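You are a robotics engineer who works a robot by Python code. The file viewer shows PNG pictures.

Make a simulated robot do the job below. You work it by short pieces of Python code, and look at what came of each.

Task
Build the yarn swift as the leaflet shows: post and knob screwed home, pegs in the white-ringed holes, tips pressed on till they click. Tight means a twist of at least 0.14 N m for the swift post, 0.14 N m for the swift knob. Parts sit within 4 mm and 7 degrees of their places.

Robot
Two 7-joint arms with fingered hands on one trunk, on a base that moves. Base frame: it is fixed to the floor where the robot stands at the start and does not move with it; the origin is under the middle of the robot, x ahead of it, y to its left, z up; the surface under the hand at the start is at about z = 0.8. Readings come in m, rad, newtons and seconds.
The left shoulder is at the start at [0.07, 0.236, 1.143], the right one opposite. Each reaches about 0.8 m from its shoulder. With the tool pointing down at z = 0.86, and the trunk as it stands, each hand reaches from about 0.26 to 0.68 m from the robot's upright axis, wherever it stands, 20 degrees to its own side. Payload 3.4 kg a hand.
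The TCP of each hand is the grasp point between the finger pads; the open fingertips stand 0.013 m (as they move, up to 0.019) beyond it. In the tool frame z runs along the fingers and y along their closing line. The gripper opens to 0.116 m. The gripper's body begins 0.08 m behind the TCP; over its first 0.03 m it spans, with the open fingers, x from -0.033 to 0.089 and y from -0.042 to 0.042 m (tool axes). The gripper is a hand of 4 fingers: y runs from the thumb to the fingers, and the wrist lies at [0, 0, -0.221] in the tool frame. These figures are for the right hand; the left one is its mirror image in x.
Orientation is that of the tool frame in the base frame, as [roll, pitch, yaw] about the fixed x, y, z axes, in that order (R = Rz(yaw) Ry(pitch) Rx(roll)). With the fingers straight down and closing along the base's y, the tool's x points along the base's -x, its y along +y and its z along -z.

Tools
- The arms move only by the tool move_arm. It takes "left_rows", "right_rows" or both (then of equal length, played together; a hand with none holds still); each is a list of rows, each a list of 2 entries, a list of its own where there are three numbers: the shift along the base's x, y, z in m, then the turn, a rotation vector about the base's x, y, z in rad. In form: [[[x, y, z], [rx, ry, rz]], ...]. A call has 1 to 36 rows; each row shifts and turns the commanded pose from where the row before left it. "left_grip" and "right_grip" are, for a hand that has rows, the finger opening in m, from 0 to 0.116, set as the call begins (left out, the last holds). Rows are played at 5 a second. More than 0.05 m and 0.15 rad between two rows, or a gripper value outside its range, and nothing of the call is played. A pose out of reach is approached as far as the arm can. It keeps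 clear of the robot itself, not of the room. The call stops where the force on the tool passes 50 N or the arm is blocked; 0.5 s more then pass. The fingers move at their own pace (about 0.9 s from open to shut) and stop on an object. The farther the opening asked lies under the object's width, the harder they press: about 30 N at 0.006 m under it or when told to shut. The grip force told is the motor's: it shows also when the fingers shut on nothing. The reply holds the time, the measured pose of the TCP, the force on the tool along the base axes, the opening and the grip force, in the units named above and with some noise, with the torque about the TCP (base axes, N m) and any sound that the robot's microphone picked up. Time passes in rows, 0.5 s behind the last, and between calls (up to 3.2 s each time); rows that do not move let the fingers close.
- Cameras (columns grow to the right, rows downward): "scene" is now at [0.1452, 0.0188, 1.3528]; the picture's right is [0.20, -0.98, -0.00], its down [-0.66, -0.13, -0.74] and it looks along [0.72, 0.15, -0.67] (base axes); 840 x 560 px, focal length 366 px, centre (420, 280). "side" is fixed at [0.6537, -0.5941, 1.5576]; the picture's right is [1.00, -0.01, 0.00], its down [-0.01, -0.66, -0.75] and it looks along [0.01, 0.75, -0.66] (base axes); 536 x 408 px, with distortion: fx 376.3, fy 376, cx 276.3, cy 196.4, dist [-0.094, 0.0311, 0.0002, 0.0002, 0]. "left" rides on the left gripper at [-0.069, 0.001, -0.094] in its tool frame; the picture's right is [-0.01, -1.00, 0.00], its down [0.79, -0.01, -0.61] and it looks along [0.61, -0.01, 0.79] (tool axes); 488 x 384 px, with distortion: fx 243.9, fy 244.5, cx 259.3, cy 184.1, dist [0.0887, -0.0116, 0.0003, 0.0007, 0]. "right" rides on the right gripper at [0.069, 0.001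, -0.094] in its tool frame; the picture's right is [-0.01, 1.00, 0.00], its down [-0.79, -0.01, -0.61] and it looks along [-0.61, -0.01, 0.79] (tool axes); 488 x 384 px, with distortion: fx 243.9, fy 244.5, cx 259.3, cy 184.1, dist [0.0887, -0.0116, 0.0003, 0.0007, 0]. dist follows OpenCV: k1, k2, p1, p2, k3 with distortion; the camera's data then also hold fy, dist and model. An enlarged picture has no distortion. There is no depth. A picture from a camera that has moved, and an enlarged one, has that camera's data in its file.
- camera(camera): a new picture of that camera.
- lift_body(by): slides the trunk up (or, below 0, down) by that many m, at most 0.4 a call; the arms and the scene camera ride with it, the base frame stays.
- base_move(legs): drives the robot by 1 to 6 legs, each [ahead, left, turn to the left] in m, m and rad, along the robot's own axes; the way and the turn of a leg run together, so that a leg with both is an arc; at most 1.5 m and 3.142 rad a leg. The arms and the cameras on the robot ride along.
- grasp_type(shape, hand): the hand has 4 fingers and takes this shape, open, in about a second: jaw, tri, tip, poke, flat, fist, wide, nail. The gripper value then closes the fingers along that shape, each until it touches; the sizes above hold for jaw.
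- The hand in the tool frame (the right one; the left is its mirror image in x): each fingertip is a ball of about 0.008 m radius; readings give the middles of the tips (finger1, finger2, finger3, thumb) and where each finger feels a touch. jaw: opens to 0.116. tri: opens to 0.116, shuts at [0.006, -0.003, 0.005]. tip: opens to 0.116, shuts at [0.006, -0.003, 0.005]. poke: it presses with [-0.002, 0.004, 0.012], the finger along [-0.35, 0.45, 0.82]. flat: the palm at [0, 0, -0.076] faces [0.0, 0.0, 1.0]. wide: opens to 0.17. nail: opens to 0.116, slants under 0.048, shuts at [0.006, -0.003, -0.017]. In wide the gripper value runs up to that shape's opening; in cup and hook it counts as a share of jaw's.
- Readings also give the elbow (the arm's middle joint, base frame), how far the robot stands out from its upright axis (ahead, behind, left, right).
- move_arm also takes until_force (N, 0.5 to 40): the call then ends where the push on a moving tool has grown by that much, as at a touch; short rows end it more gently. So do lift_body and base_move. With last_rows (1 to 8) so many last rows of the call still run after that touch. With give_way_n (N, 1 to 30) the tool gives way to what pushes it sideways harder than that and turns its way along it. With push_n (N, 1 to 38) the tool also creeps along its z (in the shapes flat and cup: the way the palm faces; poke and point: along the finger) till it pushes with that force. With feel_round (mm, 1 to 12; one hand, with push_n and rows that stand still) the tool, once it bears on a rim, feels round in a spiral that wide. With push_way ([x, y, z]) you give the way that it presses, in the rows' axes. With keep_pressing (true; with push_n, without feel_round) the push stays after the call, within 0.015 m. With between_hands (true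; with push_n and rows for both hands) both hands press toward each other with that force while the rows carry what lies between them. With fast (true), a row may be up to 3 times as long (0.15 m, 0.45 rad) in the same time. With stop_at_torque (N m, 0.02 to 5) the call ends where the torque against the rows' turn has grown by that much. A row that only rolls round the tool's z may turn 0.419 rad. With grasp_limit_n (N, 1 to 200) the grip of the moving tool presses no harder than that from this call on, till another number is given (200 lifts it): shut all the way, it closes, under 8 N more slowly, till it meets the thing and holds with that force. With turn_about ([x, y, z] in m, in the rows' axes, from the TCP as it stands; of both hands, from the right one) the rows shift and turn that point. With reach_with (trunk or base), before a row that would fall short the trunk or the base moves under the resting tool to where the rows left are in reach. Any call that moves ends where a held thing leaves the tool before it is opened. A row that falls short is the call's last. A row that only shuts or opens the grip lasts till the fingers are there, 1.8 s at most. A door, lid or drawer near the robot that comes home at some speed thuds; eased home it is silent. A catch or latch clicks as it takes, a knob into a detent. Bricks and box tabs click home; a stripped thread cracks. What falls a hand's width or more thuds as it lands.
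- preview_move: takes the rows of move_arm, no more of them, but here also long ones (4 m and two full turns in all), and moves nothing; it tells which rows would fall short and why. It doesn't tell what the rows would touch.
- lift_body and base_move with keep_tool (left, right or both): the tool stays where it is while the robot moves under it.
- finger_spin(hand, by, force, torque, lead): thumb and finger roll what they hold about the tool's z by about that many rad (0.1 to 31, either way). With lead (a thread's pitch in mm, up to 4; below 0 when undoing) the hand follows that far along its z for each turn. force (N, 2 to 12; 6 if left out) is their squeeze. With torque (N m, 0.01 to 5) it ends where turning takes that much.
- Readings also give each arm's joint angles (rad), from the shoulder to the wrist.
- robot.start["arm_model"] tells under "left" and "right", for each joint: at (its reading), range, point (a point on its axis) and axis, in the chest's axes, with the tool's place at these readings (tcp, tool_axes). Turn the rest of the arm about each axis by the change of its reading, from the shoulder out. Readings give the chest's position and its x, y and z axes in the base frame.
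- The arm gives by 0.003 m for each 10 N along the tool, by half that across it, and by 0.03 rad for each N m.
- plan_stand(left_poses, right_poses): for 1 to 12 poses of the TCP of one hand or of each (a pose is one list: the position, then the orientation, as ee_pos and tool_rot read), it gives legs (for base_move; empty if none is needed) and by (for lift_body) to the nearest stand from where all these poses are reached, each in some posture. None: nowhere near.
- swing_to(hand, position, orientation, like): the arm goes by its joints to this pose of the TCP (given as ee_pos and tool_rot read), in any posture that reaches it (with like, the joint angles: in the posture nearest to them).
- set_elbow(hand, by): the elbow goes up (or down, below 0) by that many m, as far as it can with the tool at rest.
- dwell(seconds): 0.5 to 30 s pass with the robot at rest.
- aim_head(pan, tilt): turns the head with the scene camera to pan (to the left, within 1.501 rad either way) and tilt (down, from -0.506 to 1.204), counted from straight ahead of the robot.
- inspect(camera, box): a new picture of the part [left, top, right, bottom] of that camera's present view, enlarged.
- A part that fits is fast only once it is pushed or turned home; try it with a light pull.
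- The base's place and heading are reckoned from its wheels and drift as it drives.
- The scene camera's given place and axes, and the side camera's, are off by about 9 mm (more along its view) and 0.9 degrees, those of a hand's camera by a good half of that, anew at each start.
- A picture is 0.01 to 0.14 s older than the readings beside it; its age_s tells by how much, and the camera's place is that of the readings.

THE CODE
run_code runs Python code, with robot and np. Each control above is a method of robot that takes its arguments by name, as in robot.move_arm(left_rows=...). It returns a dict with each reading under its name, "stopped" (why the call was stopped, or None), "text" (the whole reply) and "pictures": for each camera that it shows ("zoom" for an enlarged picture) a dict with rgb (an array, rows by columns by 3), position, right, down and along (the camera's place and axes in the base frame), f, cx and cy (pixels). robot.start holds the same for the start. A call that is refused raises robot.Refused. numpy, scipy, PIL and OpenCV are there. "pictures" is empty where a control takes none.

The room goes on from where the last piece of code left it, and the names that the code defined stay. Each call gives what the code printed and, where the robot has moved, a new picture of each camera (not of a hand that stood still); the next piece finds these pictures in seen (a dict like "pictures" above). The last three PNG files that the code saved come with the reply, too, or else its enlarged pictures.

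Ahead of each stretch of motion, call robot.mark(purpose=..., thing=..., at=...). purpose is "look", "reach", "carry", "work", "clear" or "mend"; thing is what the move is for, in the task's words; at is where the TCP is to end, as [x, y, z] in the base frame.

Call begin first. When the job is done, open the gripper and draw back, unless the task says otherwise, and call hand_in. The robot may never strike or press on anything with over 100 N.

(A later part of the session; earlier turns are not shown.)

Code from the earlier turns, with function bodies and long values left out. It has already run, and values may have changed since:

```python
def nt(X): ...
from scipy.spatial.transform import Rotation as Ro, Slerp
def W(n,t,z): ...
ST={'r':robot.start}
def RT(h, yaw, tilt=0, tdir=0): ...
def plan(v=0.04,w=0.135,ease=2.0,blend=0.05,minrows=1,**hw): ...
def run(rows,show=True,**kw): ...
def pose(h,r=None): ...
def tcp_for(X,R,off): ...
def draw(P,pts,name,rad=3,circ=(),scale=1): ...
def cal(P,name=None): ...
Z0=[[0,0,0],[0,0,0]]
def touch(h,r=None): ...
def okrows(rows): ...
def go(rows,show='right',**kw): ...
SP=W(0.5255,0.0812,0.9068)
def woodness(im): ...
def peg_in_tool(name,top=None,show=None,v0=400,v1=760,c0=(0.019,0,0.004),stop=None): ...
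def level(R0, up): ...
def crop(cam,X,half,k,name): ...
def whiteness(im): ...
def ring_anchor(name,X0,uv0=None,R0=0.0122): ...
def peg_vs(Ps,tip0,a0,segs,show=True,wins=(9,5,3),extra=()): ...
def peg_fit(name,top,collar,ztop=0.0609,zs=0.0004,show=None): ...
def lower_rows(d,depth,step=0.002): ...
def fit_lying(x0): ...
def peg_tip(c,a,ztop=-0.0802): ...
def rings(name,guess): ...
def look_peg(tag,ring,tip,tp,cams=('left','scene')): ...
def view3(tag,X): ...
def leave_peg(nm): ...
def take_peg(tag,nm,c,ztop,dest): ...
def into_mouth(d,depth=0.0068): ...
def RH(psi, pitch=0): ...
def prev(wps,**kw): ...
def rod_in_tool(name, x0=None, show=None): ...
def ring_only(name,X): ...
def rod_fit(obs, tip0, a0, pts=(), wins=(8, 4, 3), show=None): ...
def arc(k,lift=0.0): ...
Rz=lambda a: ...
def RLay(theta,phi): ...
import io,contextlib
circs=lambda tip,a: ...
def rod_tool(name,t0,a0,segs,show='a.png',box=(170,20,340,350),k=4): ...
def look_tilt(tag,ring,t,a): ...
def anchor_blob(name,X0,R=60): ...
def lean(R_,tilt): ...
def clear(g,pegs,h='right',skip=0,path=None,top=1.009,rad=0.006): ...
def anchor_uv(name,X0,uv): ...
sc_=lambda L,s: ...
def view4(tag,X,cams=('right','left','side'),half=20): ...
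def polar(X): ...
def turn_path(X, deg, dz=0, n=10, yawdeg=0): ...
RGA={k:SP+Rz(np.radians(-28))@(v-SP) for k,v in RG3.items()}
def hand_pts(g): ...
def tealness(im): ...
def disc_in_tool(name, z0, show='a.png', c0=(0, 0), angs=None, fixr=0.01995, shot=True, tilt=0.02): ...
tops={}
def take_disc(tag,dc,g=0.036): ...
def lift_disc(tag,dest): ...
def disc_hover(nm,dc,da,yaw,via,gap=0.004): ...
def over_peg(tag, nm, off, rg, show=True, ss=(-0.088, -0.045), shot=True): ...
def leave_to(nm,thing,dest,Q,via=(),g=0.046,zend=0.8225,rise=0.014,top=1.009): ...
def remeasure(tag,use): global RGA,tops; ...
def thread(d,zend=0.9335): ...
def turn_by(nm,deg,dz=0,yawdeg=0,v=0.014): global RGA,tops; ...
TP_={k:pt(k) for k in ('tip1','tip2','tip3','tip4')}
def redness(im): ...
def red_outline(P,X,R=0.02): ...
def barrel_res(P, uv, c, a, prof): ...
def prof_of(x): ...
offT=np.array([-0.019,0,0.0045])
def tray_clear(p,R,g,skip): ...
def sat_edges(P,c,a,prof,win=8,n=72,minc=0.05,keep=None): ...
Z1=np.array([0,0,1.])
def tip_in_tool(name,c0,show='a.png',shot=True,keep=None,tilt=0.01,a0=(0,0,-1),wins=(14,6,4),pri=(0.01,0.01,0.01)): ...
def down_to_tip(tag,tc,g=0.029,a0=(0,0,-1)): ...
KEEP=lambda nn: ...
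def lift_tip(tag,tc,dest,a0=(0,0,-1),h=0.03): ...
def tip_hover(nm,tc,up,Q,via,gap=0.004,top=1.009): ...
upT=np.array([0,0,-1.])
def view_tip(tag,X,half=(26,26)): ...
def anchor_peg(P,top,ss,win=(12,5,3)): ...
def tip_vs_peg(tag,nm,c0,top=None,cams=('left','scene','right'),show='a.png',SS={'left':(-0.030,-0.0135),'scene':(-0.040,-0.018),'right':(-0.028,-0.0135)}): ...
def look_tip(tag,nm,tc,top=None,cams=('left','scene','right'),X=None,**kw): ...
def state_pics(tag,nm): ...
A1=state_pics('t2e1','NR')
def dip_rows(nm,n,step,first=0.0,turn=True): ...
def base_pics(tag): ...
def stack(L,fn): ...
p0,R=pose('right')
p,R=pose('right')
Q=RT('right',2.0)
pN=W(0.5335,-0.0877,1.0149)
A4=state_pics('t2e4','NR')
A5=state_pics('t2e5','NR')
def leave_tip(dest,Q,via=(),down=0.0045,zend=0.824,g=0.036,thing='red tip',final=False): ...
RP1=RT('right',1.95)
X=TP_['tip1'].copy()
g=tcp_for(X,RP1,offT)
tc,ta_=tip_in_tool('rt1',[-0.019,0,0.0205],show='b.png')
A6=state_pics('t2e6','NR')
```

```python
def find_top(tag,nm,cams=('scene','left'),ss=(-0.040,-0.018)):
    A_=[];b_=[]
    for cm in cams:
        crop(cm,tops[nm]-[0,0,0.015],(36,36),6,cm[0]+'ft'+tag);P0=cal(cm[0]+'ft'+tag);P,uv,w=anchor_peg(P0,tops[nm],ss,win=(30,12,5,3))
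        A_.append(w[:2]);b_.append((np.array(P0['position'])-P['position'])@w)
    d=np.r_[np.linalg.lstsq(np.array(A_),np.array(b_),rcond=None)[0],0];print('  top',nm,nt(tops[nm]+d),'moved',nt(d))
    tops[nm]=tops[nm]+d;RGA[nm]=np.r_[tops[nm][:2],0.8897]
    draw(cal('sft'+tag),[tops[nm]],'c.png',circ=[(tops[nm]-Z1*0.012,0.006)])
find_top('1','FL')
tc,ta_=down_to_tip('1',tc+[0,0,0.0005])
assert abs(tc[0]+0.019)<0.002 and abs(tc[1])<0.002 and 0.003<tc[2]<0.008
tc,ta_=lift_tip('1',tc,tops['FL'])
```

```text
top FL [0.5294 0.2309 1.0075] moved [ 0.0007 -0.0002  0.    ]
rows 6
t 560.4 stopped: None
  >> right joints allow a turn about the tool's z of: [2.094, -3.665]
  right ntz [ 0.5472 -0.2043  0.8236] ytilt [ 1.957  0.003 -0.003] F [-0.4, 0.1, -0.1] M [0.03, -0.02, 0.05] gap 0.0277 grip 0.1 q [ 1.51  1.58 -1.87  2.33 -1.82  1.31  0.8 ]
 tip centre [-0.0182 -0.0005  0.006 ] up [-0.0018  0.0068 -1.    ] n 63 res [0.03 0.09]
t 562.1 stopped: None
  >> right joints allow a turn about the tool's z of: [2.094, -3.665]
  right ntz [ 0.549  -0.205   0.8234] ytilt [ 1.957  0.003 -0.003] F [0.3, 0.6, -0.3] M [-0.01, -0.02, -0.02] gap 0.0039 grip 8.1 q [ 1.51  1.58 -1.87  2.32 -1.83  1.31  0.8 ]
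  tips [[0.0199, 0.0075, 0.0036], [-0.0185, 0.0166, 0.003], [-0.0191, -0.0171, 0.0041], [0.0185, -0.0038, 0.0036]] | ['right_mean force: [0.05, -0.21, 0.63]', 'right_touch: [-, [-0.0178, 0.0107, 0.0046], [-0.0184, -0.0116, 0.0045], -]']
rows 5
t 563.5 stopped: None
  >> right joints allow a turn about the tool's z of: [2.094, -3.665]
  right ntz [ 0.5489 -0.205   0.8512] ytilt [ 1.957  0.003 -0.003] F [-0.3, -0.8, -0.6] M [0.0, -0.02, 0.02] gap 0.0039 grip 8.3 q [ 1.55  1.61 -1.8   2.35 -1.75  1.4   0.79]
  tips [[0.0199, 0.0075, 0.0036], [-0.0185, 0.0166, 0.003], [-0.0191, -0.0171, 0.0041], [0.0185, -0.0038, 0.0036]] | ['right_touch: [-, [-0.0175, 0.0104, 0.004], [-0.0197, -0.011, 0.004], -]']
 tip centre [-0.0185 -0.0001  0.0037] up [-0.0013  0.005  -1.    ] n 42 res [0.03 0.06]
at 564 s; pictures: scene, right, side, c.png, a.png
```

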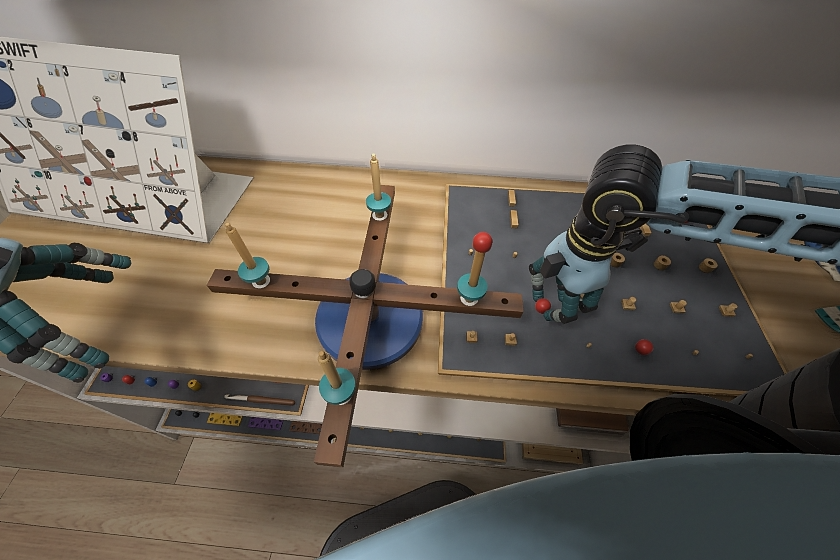

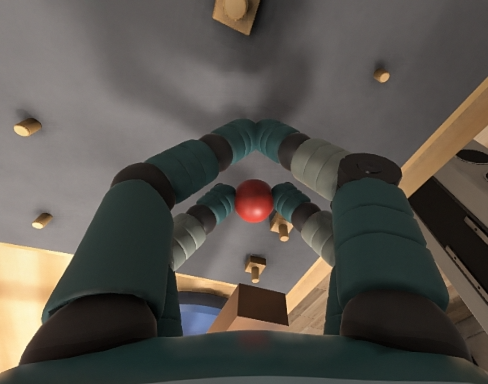

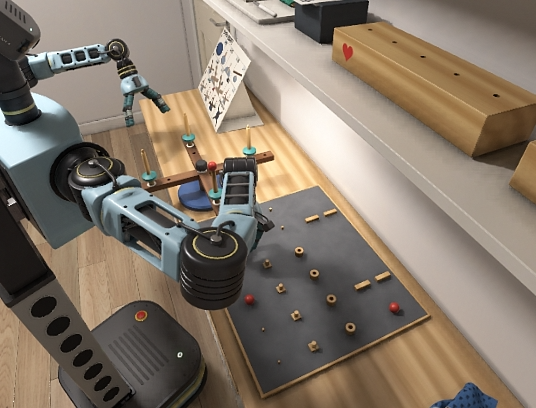

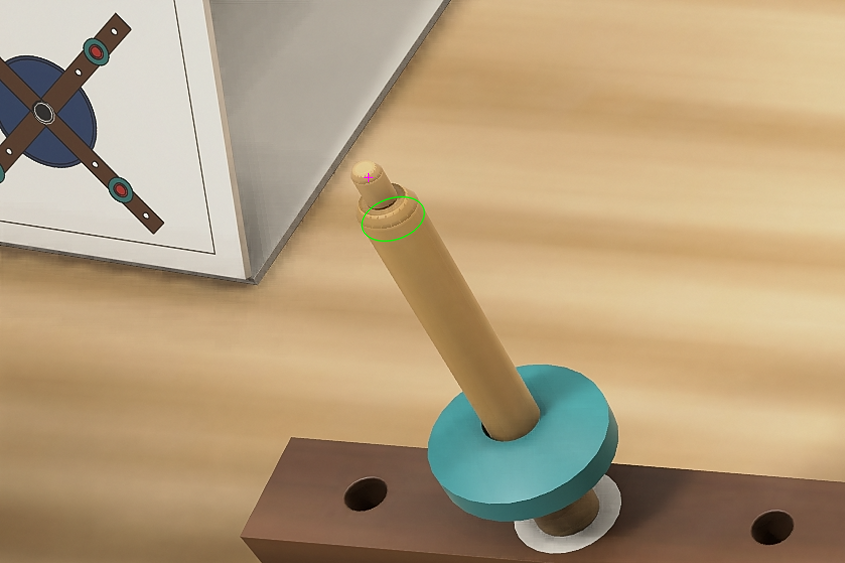

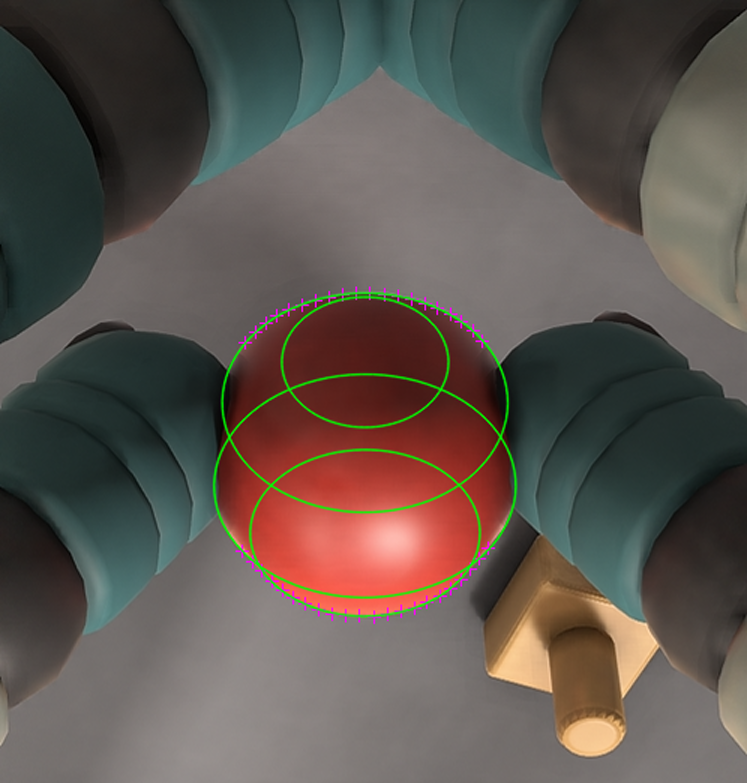

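```python
tc=np.array([-0.0188,-0.0001,0.0043])
def tip_hover(nm,tc,up,Q,via,gap=0.004):
    off=tc-up*0.0107
    hov=tcp_for(tops[nm]+[0,0,gap],Q,off)
    back=via[-1][0]-hov;back[2]=0;back/=np.linalg.norm(back)
    wps=via+[(hov+back*0.04+[0,0,0.012],Q,0.03),(hov+[0,0,0.008],Q,0.006),(hov,Q)]
    rows=plan(v=0.034,right=wps);o=clear(0.016,{k:v for k,v in tops.items() if k!=nm},top=1.023,rad=0.011)
    assert min(v[0] for v in o.values())>0.012
    r=go(rows);touch('right');return r
r=tip_hover('FL',tc,upT,RT('right',2.6),[(W(0.548,-0.185,1.062),RT('right',2.05),0.06),(W(0.545,0.03,1.062),RT('right',2.35),0.05)])
TB=W(0,0.001,0)
db,ab=look_tip('t1c','FL',tc);print('centre',nt(db+ab*0.0107))
p,R=pose('right');print('by joints',nt(p+R@(tc-upT*0.0107)-tops['FL']))
```

```text
clear {'FR': (0.087, 14), 'NR': (0.014, 10), 'NL': (0.119, 16), 'shelf': (0.047, 7)}
rows 20
t 568.0 stopped: None
  >> right joints allow a turn about the tool's z of: [2.618, -3.491]
  right ntz [0.5459 0.2225 1.027 ] ytilt [ 2.602  0.003 -0.003] F [-0.5, -0.5, 0.6] M [0.0, -0.02, 0.04] gap 0.0038 grip 7.8 q [ 1.83 -0.05 -1.59  1.06 -1.33  1.67  0.5 ]
  tips [[0.0199, 0.0075, 0.0036], [-0.0185, 0.0166, 0.003], [-0.0191, -0.0171, 0.0041], [0.0185, -0.0038, 0.0036]] | ['right_touch: [-, [-0.0175, 0.0097, 0.0043], [-0.0191, -0.011, 0.0042], -]']
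 tip bottom - pin top [-0.0007  0.0018  0.0051] axis [-0.0128  0.0053  0.9999] dz [ 0.3  1.5 -1.1] n [43, 34, 61]
centre [-0.0009  0.0018  0.0158]
by joints [-0.      0.0019  0.0041]
at 568 s; pictures: scene, right, side, a.png
```

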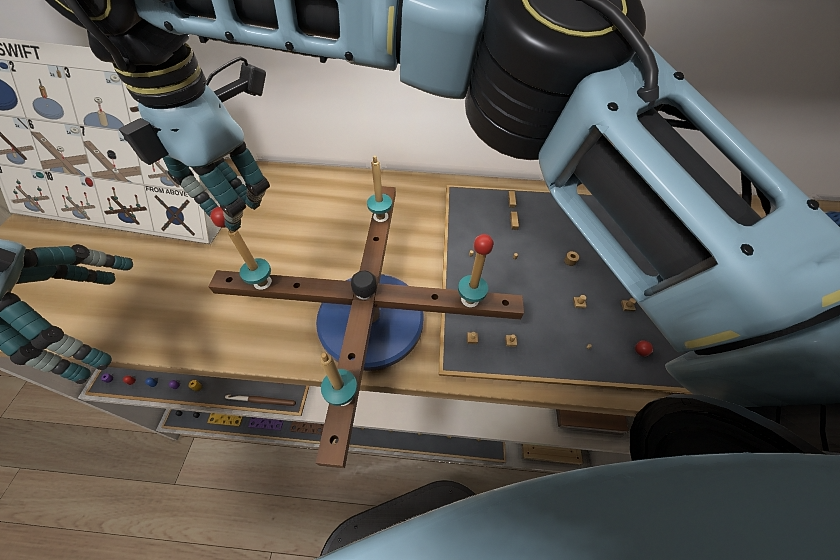

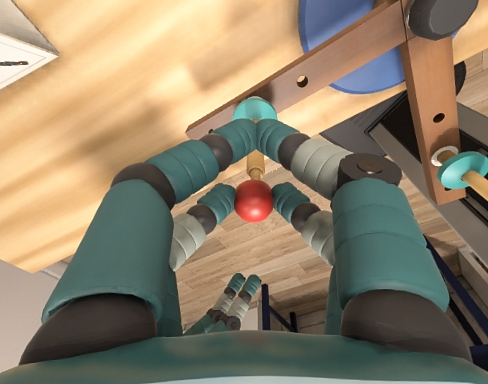

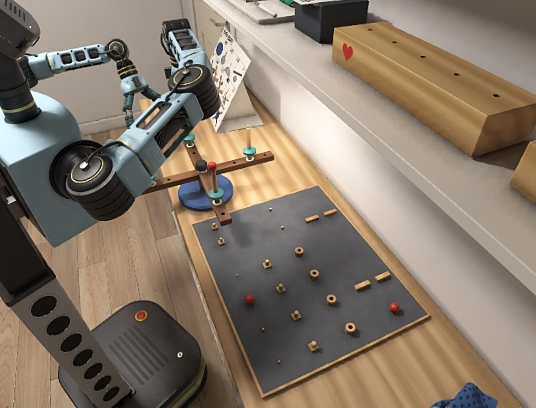

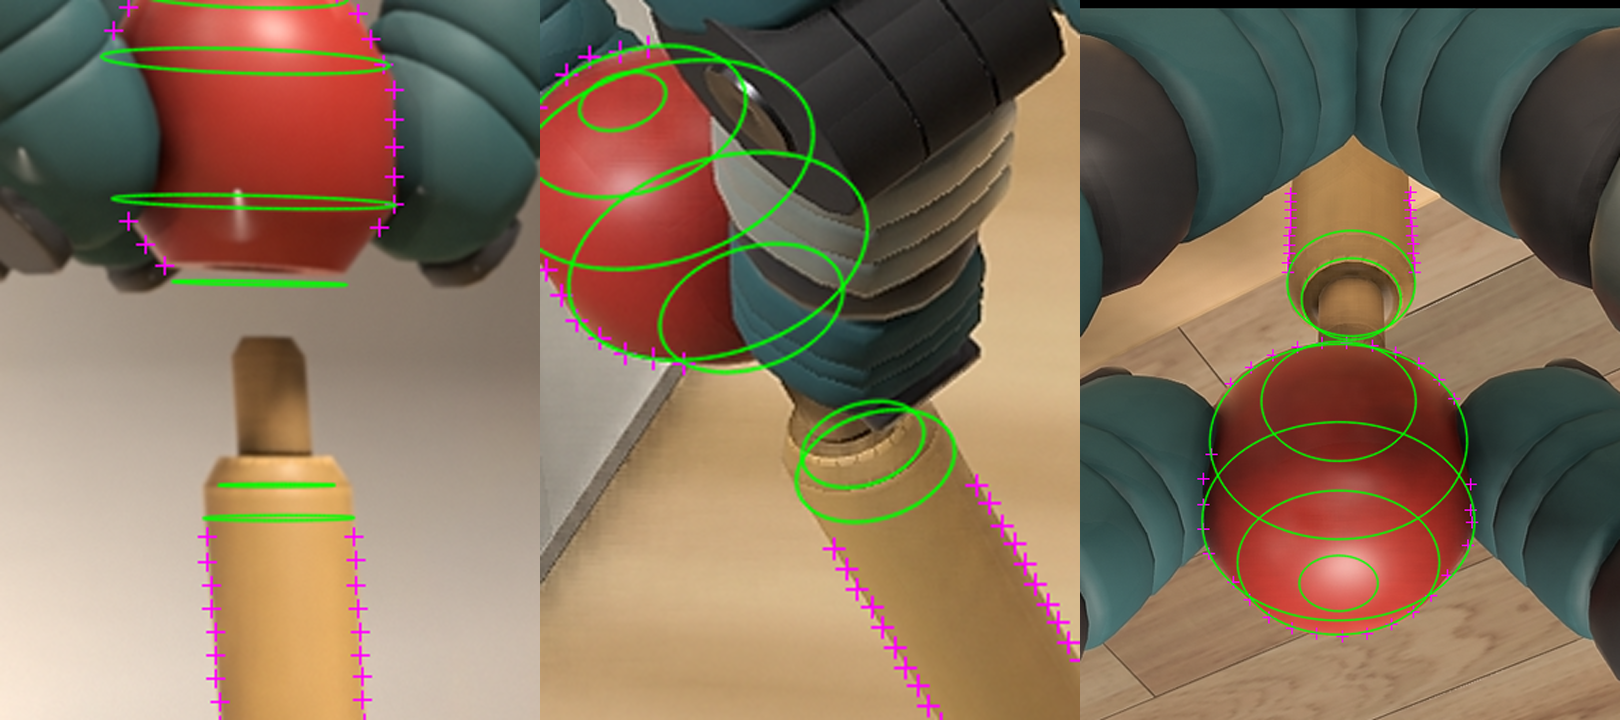

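```python
def nudge(d,dz):
    d=np.r_[d[:2],0]
    return go({'right_rows':[[list(d*0.6+[0,0,dz*0.4]),[0,0,0]],[list(d*0.4+[0,0,dz*0.6]),[0,0,0]]]})
r=nudge(-db,-0.0038);TB=W(-0.0007,0,0)
db,ab=look_tip('t1d','FL',tc);print('centre',nt(db+ab*0.0107))
```

```text
rows 2
t 569.4 stopped: None
  >> right joints allow a turn about the tool's z of: [2.618, -3.491]
  right ntz [0.5466 0.2209 1.0217] ytilt [ 2.602  0.005 -0.001] F [-0.1, 0.4, -0.8] M [-0.02, 0.02, -0.01] gap 0.0038 grip 8.4 q [ 1.82 -0.04 -1.59  1.08 -1.34  1.66  0.5 ]
 tip bottom - pin top [0.0004 0.0002 0.0001] axis [-0.0212  0.0139  0.9997] dz [-0.3  2.1 -0.7] n [43, 35, 56]
centre [0.0002 0.0004 0.0108]
at 569 s; pictures: scene, right, side, a.png
```

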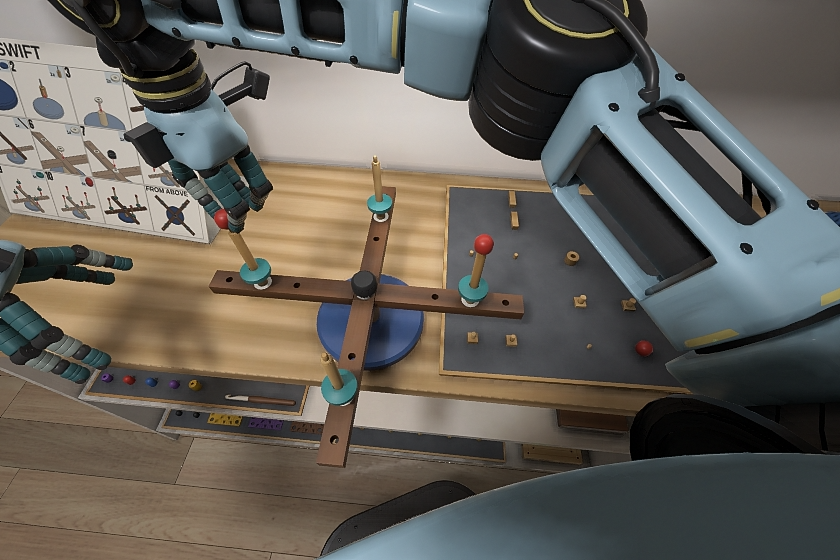

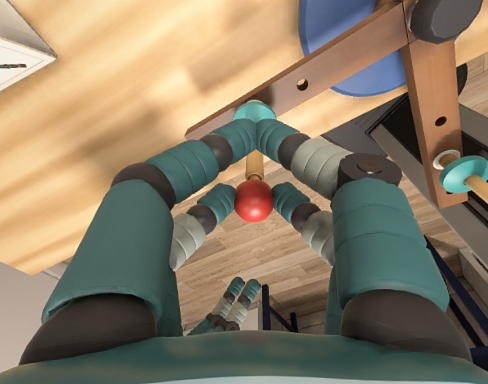

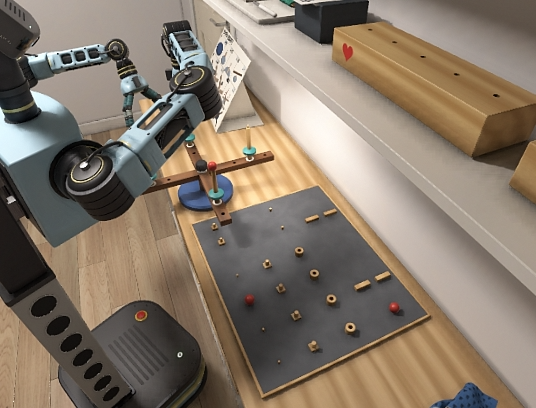

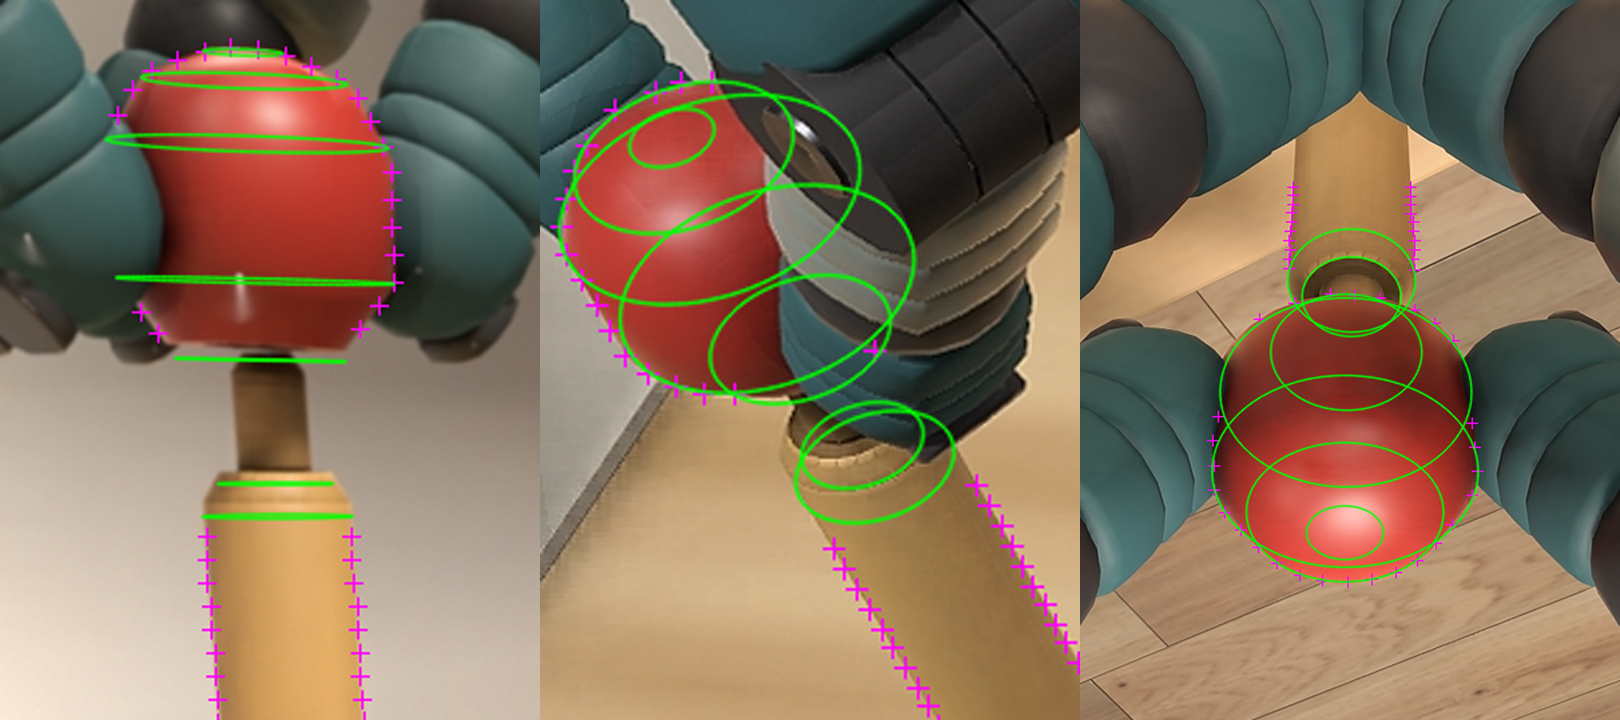

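```python
def slide_on(d,L_):
    rows=[[list(np.r_[d[:2],-0.0005]),[0,0,0]]]+[[[0,0,-(L_-0.0005)/4],[0,0,0]]]*4
    r=go({'right_rows':rows},until_force=2.0,right_grip=0.0,grasp_limit_n=16);touch('right');return r
A0=state_pics('t1e0','FL')
r=slide_on(W(-0.0004,-0.0003,0),0.0083)
A1=state_pics('t1e1','FL');stack([A0,A1],'a.png')
```

```text
rows 5
t 570.8 stopped: None
  >> right joints allow a turn about the tool's z of: [2.618, -3.491]
  right ntz [0.5459 0.2197 1.0136] ytilt [ 2.602  0.004 -0.002] F [0.1, -0.2, -0.1] M [-0.01, 0.0, 0.01] gap 0.0041 grip 16.2 q [ 1.81 -0.03 -1.6   1.09 -1.34  1.65  0.51]
  tips [[0.0199, 0.0075, 0.0036], [-0.0193, 0.0145, 0.0036], [-0.0193, -0.0166, 0.0034], [0.0194, -0.0025, 0.0031]] | ['right_touch: [-, [-0.0186, 0.0097, 0.0042], [-0.0197, -0.0108, 0.0022], -]']
at 571 s; pictures: scene, right, side, a.png
```

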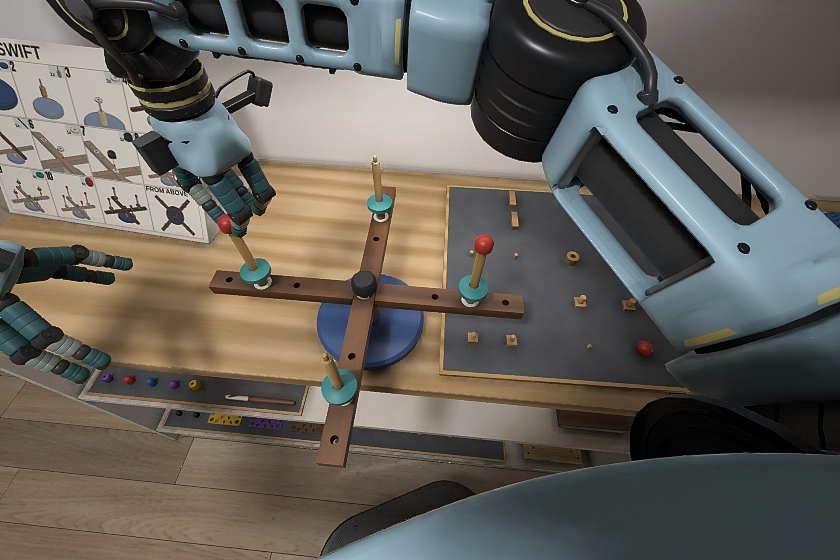

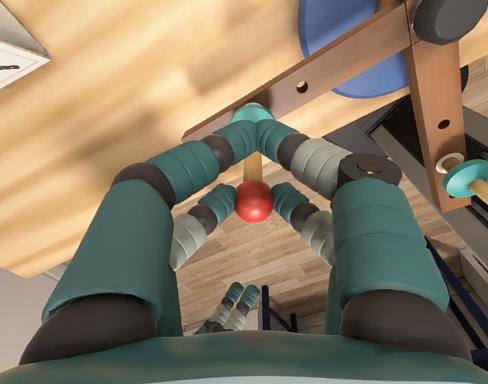

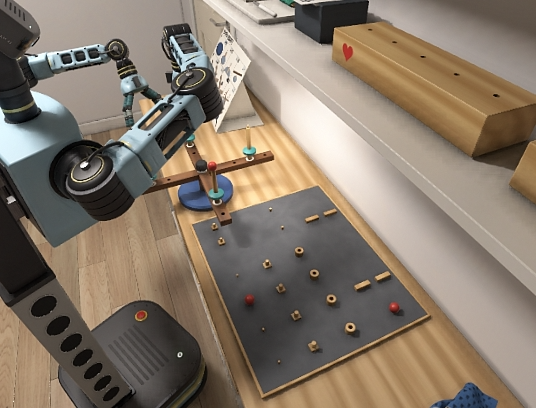

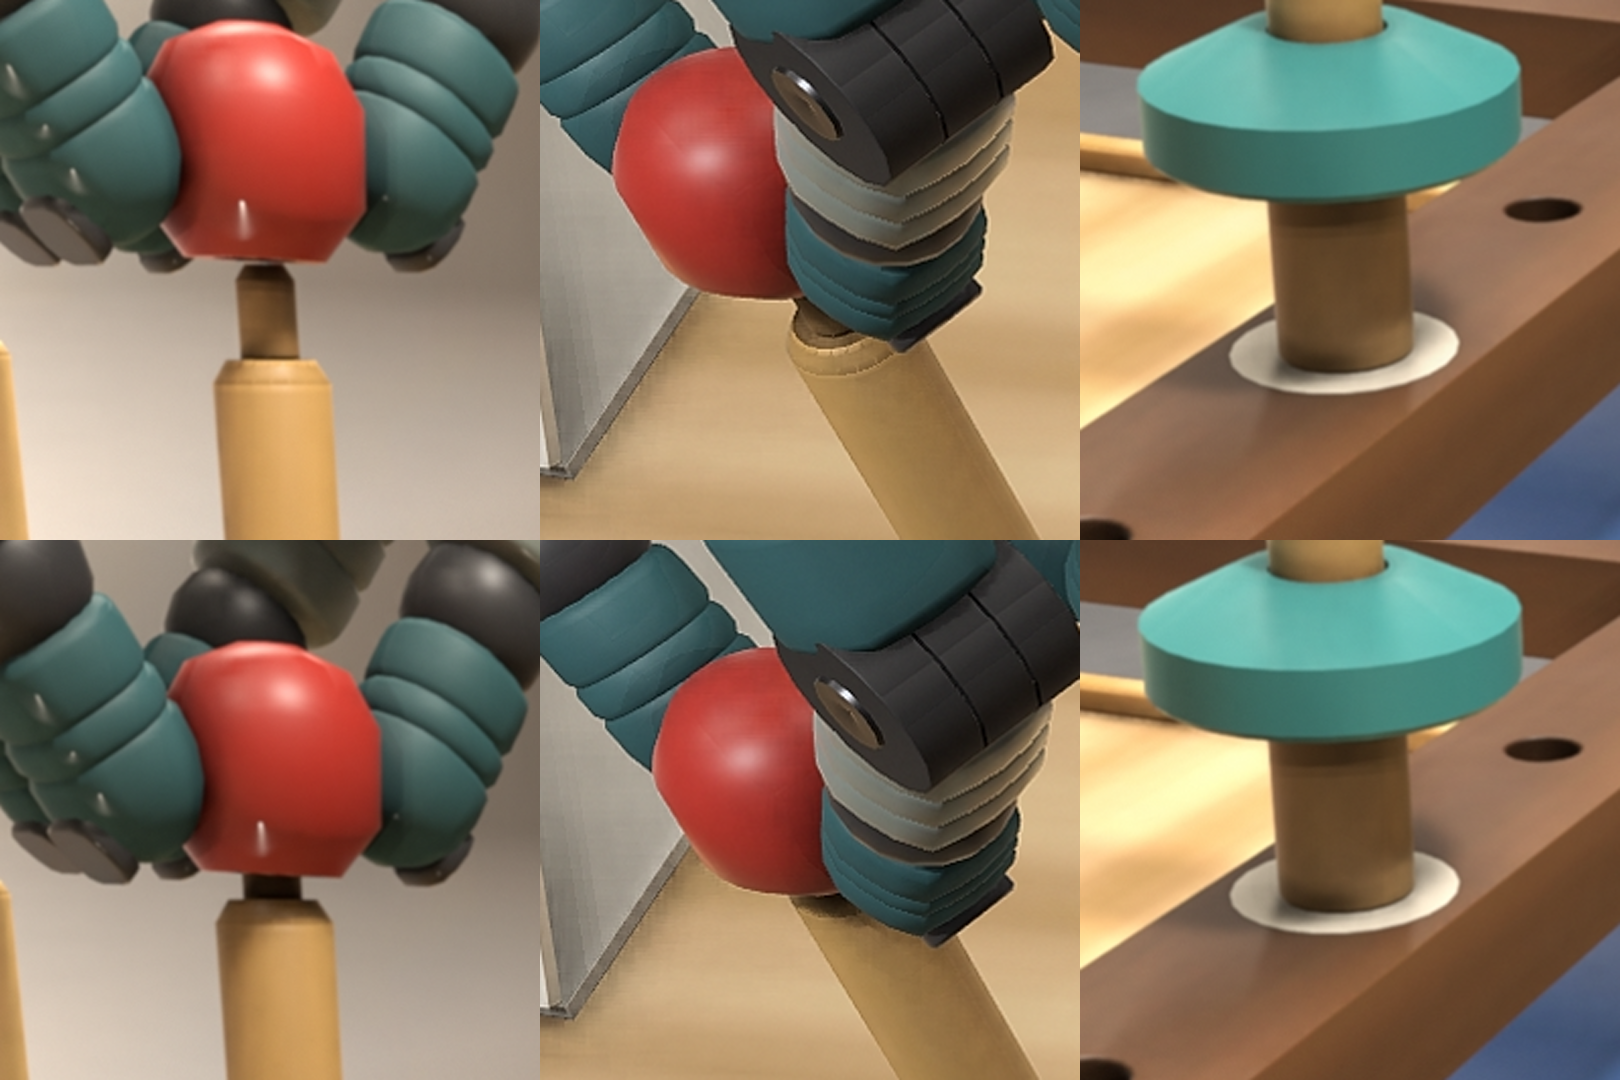

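```python
def press(nm,first,n2=6):
    p,R=pose('right');u=RGA[nm]-SP;u[2]=0;u/=np.linalg.norm(u)
    robot.mark(purpose='work',thing='red tip',at=[float(v) for v in p+u*0.011-Z1*(0.015+first)])
    rows=dip_rows(nm,5,0.0132,first)+[[list(-Z1*0.0008+u*0.00025),[0,0,0]]]*n2+[Z0]
    r=go({'right_rows':rows},until_force=6.0);touch('right');ST['press']=(p,R,rows,first);return r
r=press('FL',0.0027)
A2=state_pics('t1e2','FL');stack([A2],'a.png')
```

```text
rows 13
t 573.6 stopped: None
  >> right joints allow a turn about the tool's z of: [2.618, -3.316] | heard: snap
  right ntz [0.5467 0.2304 0.9986] ytilt [ 2.603 -0.001 -0.069] F [0.0, 0.5, 3.3] M [-0.07, 0.07, 0.0] gap 0.0041 grip 16.3 q [ 1.79 -0.14 -1.63  0.93 -1.35  1.69  0.46]
  tips [[0.0199, 0.0075, 0.0036], [-0.0193, 0.0145, 0.0036], [-0.0193, -0.0166, 0.0034], [0.0194, -0.0025, 0.0031]] | ['right_touch: [-, [-0.0183, 0.0099, 0.0042], [-0.019, -0.0107, 0.0033], -]']
at 574 s; pictures: scene, right, side, a.png
```

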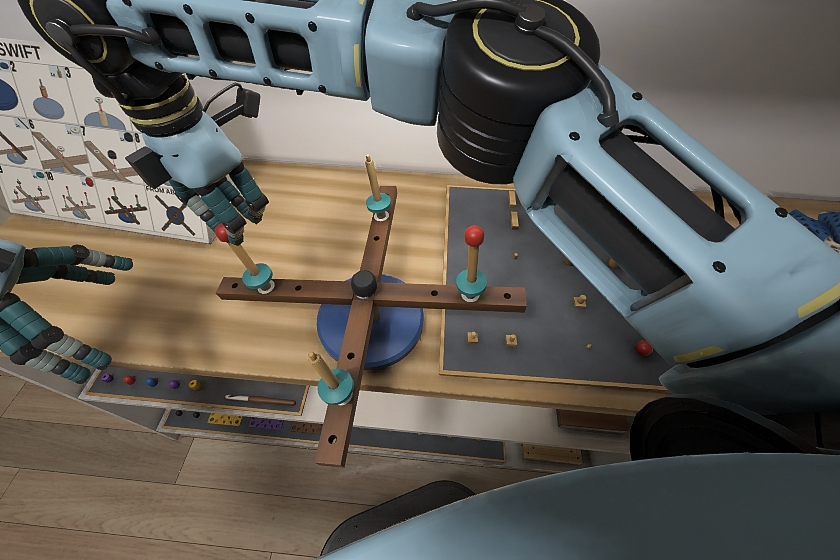

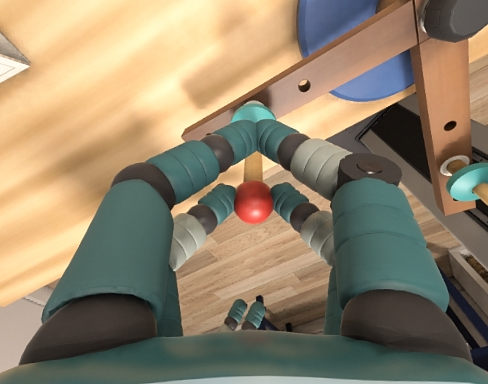

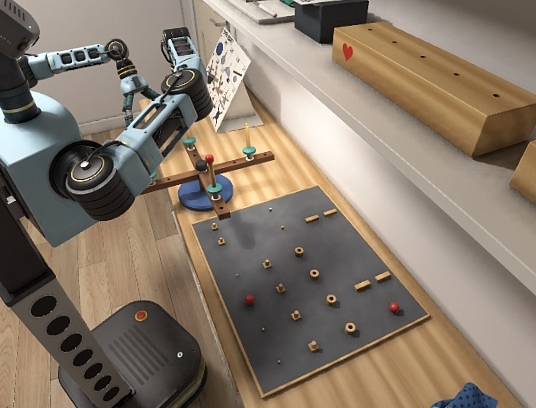

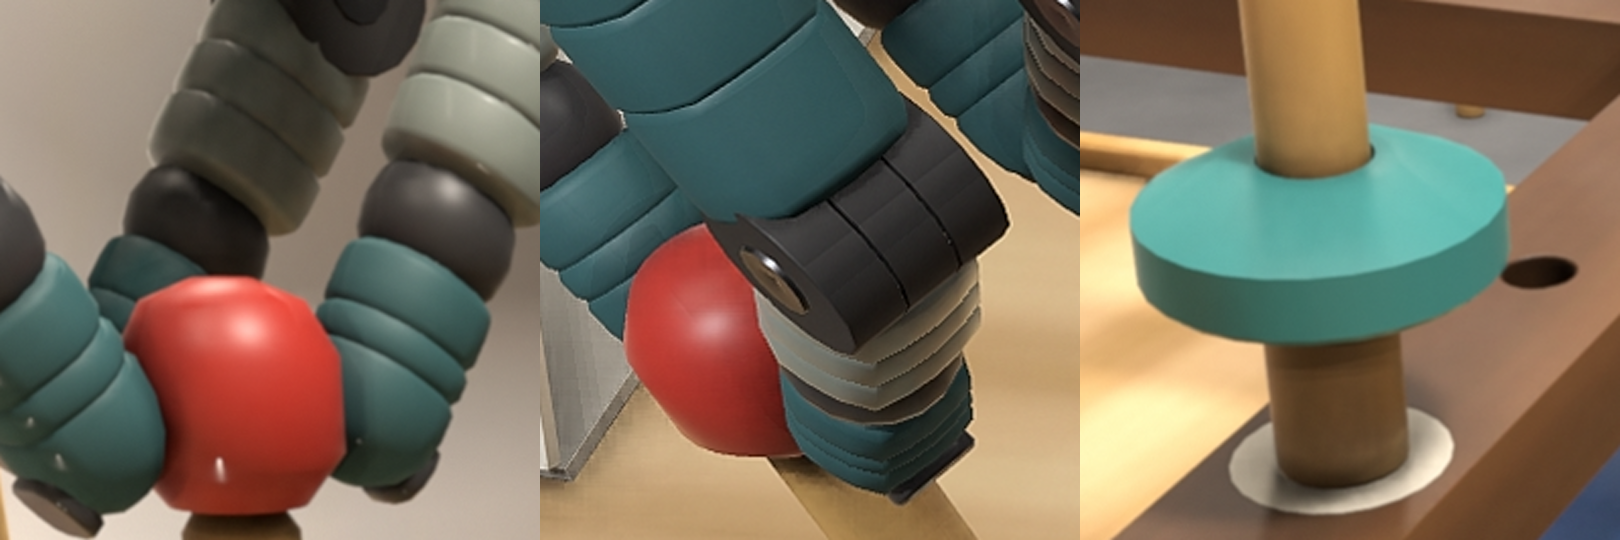

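```python
def unpress(pull=0.0035):
    p,R,rows,first=ST['press'];A=np.array([x[0] for x in rows[1:]]);B_=np.array([x[1] for x in rows[1:]])
    d2=-A[5:].sum(0);d1=-A[:5].sum(0);w1=-B_.sum(0)
    out=[[list(d2/2),[0,0,0]]]*2+[[list(d1/3),list(w1/3)]]*3+[[[0,0,pull/2],[0,0,0]]]*2
    r=go({'right_rows':out});touch('right');return r
r=unpress()
A3=state_pics('t1e3','FL');stack([A3],'a.png')
```

```text
rows 7
t 575.4 stopped: None
  >> right joints allow a turn about the tool's z of: [2.618, -3.491]
  right ntz [0.5459 0.2191 1.0131] ytilt [2.602 0.005 0.   ] F [0.4, -0.4, 0.0] M [-0.05, 0.01, 0.01] gap 0.0041 grip 16.7 q [ 1.81 -0.02 -1.6   1.11 -1.35  1.64  0.52]
  tips [[0.0199, 0.0075, 0.0036], [-0.0193, 0.0145, 0.0036], [-0.0193, -0.0166, 0.0034], [0.0194, -0.0025, 0.0031]] | ['right_touch: [-, [-0.0182, 0.0102, 0.0038], [-0.0186, -0.0099, 0.003], -]']
at 575 s; pictures: scene, right, side, a.png
```

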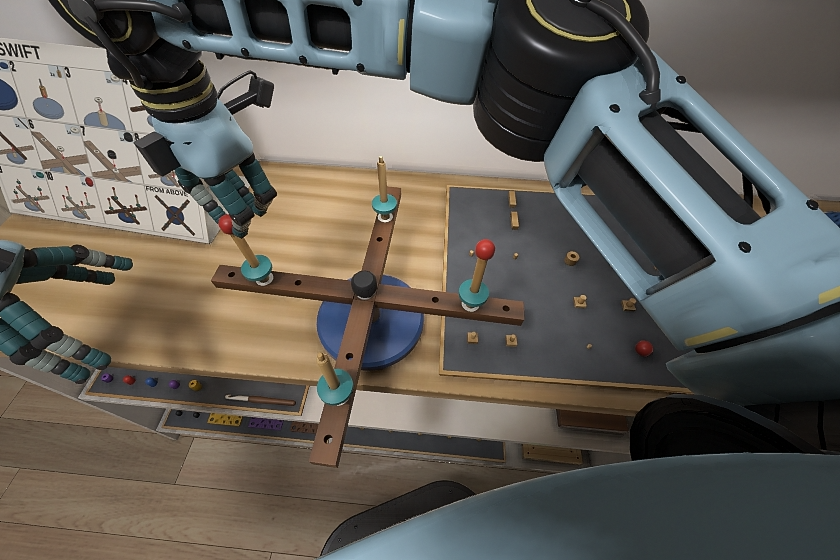

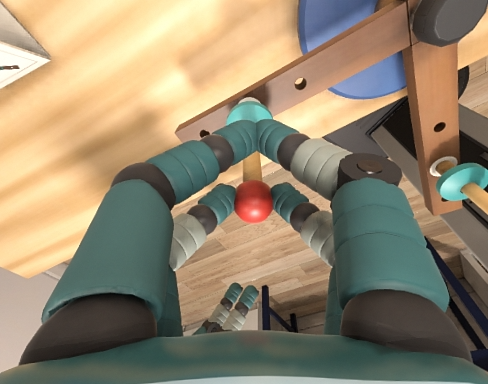

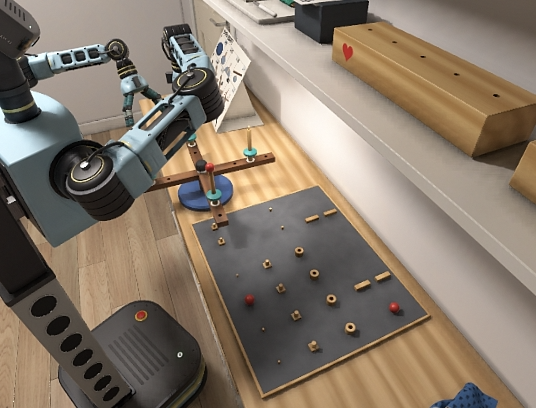

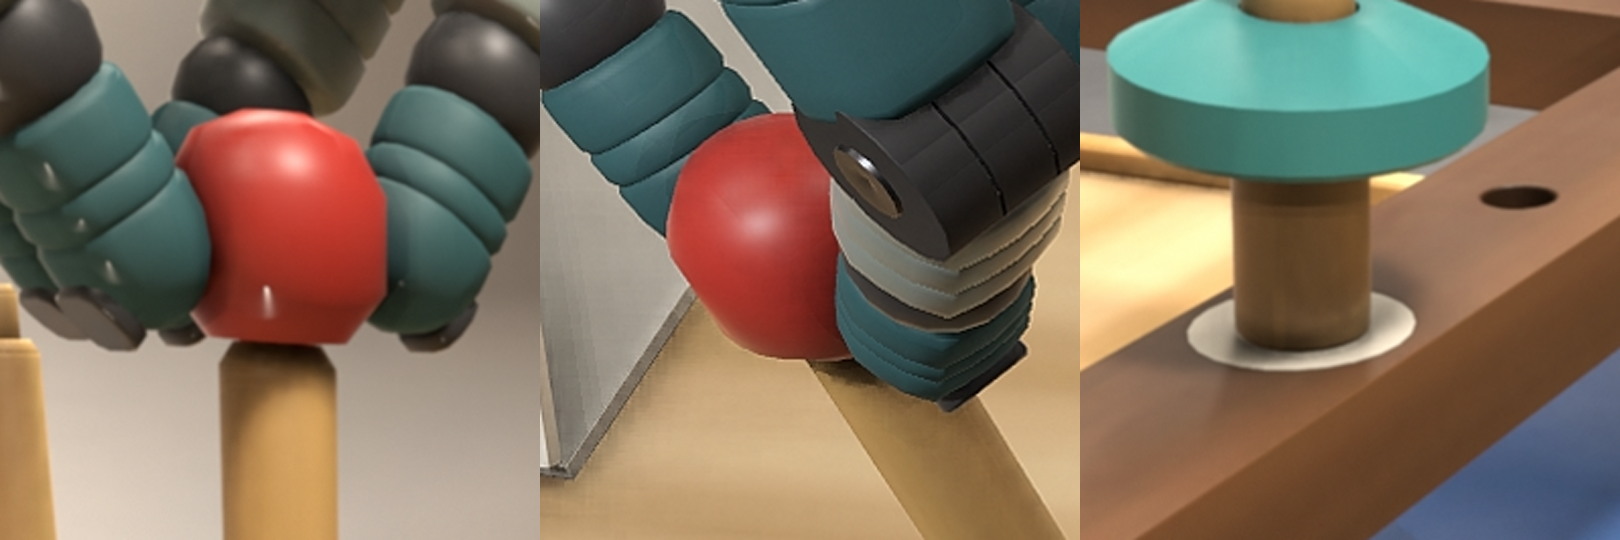

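```python
r=turn_by('FL',91.5,-0.0025,-34,v=0.015)
P=crop('scene',SP+[0,0,0.02],(190,150),2,'hC');draw(cal('hC'),list(tops.values()),'a.png')
p,R=pose('right')
X4=TP_['tip4'].copy();X4[2]=0.8200
def Rtilt(yaw,th):
    Q=RT('right',yaw);return Q@Ro.from_rotvec([0,th,0]).as_matrix()
for yaw,th in ((1.6,0),(0.8,0),(0.0,0),(2.0,0.2),(2.3,0.2),(2.6,0.2),(2.3,0.3),(2.6,0.3)):
    Q=Rtilt(yaw,th);q=tcp_for(X4,Q,offT)
    with contextlib.redirect_stdout(io.StringIO()):
        t=prev([(W(0.5,-0.04,1.05),R),(W(0.6,-0.3,0.97),R),(q+[0,0,0.04],Q),(q,Q)])
    print(yaw,th,'wrist',nt(q-Q[:,2]*0.221),'near pair z',round((q+Q@[0.019,0,0.0045])[2],4),t.split('right fingertips')[0][:230])
```

```text
rows 20
t 579.9 stopped: None
  >> right joints allow a turn about the tool's z of: [1.92, -4.712]
  right ntz [0.3816 0.0623 1.0119] ytilt [2.004 0.    0.001] F [-0.4, 0.4, -0.1] M [-0.02, 0.02, 0.01] gap 0.0041 grip 16.2 q [ 1.96  0.42 -1.55  2.19 -1.18  1.51  1.75]
  tips [[0.0199, 0.0075, 0.0036], [-0.0193, 0.0145, 0.0036], [-0.0193, -0.0166, 0.0034], [0.0194, -0.0025, 0.0031]] | ['right_touch: [-, [-0.0174, 0.0104, 0.0038], [-0.0195, -0.0112, 0.003], -]']
1.6 0 wrist [ 0.7854 -0.5249  1.0455] near pair z 0.82 right hand would fall short: row 3, 4 (row 3: the arm is stretched; short by 0.008 m and 0.017 rad; no clear posture reaches the last pose from here; it does with the base 0.0 m ahead and -0.1 to the left; it does with the tool tu
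0.8 0 wrist [ 0.7716 -0.5195  1.0455] near pair z 0.82 every row is in reach

0.0 0 wrist [ 0.7658 -0.5059  1.0455] near pair z 0.82 every row is in reach

2.0 0.2 wrist [ 0.7739 -0.4821  1.0448] near pair z 0.8275 every row is in reach

2.3 0.2 wrist [ 0.7674 -0.4864  1.0448] near pair z 0.8275 every row is in reach

2.6 0.2 wrist [ 0.7624 -0.4924  1.0448] near pair z 0.8275 every row is in reach

2.3 0.3 wrist [ 0.7525 -0.4698  1.041 ] near pair z 0.8312 every row is in reach

2.6 0.3 wrist [ 0.7433 -0.4809  1.041 ] near pair z 0.8312 every row is in reach
at 580 s; pictures: scene, right, side, a.png
```

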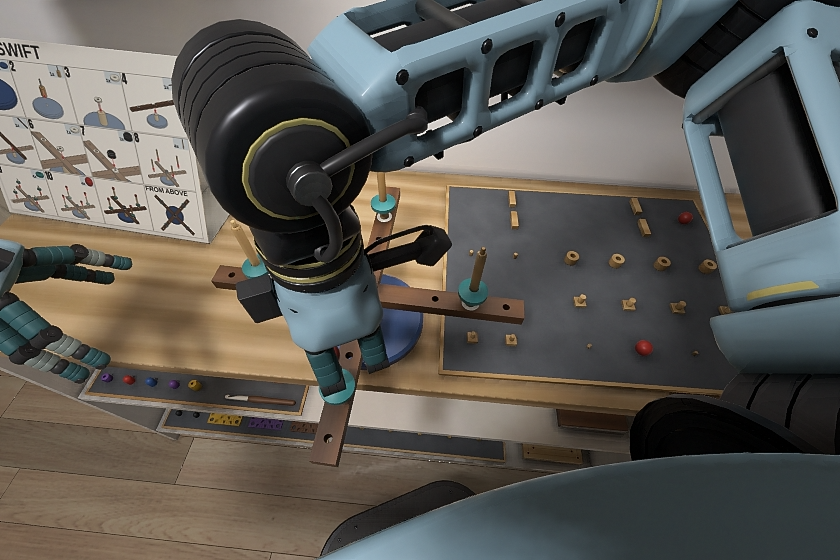

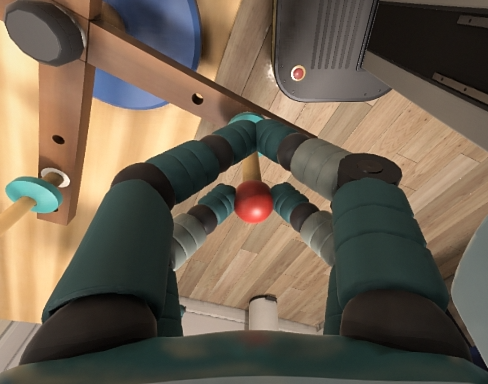

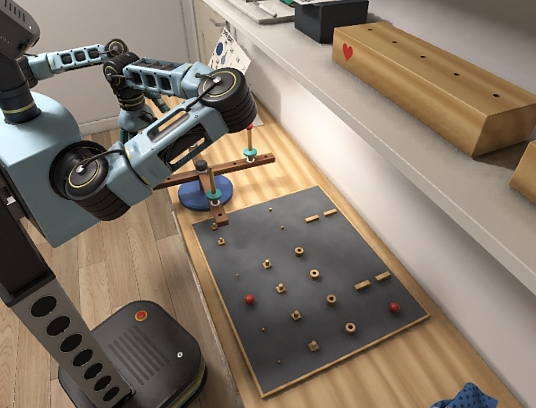

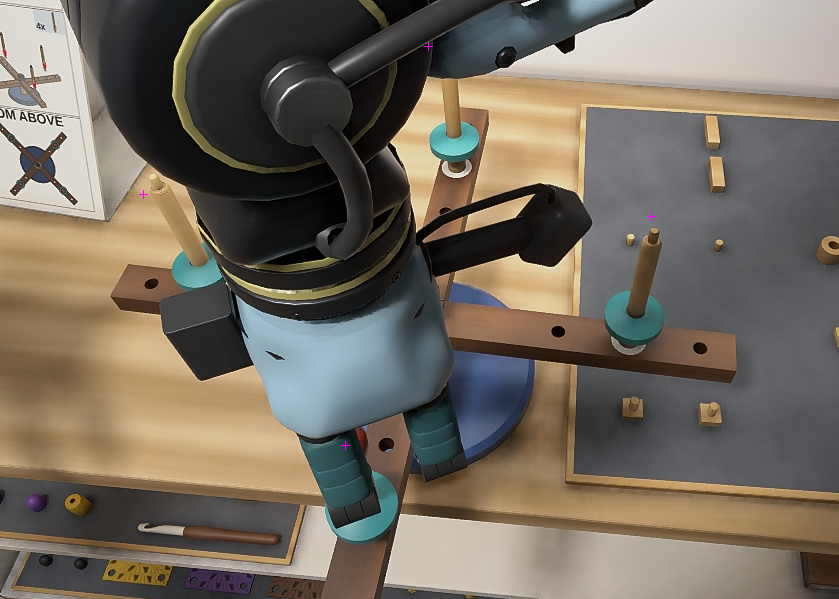

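```python
Q3=Rz(np.radians(-3.3))
for k in ('FR','NL','NR'): tops[k]=SP+Q3@(tops[k]-SP);RGA[k]=SP+Q3@(RGA[k]-SP)
RP4=Rtilt(2.3,0.2);up4=RP4.T@Z1;X=TP_['tip4'].copy();X[2]=0.8205+0.016;g=tcp_for(X,RP4,offT);print(nt(g),up4)
r=leave_tip(g,RP4,via=[(W(0.485,-0.035,1.06),RT('right',2.05),0.04),(W(0.555,-0.19,1.03),Rtilt(2.15,0.06),0.06),(W(0.70,-0.40,0.925),Rtilt(2.27,0.17),0.06)],down=0.001)
tc,ta_=tip_in_tool('rt4',offT-up4*0.018,show='b.png',a0=up4)
P=crop('scene',SP+[0,0,0.02],(190,150),3,'hC');draw(cal('hC'),list(tops.values()),'a.png')
```

```text
[ 0.7966 -0.5191  0.8447] [ 0.1987  0.     -0.9801]
 clear {'FR': (0.17, 2), 'NR': (0.166, 6), 'NL': (0.001, 7), 'FL': (0.024, 2), 'shelf': (0.025, 13)}
Traceback (most recent call last):
  File "code262", line 4, in <module>
    r=leave_tip(g,RP4,via=[(W(0.485,-0.035,1.06),RT('right',2.05),0.04),(W(0.555,-0.19,1.03),Rtilt(2.15,0.06),0.06),(W(0.70,-0.40,0.925),Rtilt(2.27,0.17),0.06)],down=0.001)
  File "code254", line 6, in leave_tip
    assert min(v[0] for v in o.values())>0.004 and okrows(rows)
           ^^^^^^^^^^^^^^^^^^^^^^^^^^^^^^^^^^^^^^^^^^^^^^^^^^^^
AssertionError
at 581 s; pictures: scene, side
```

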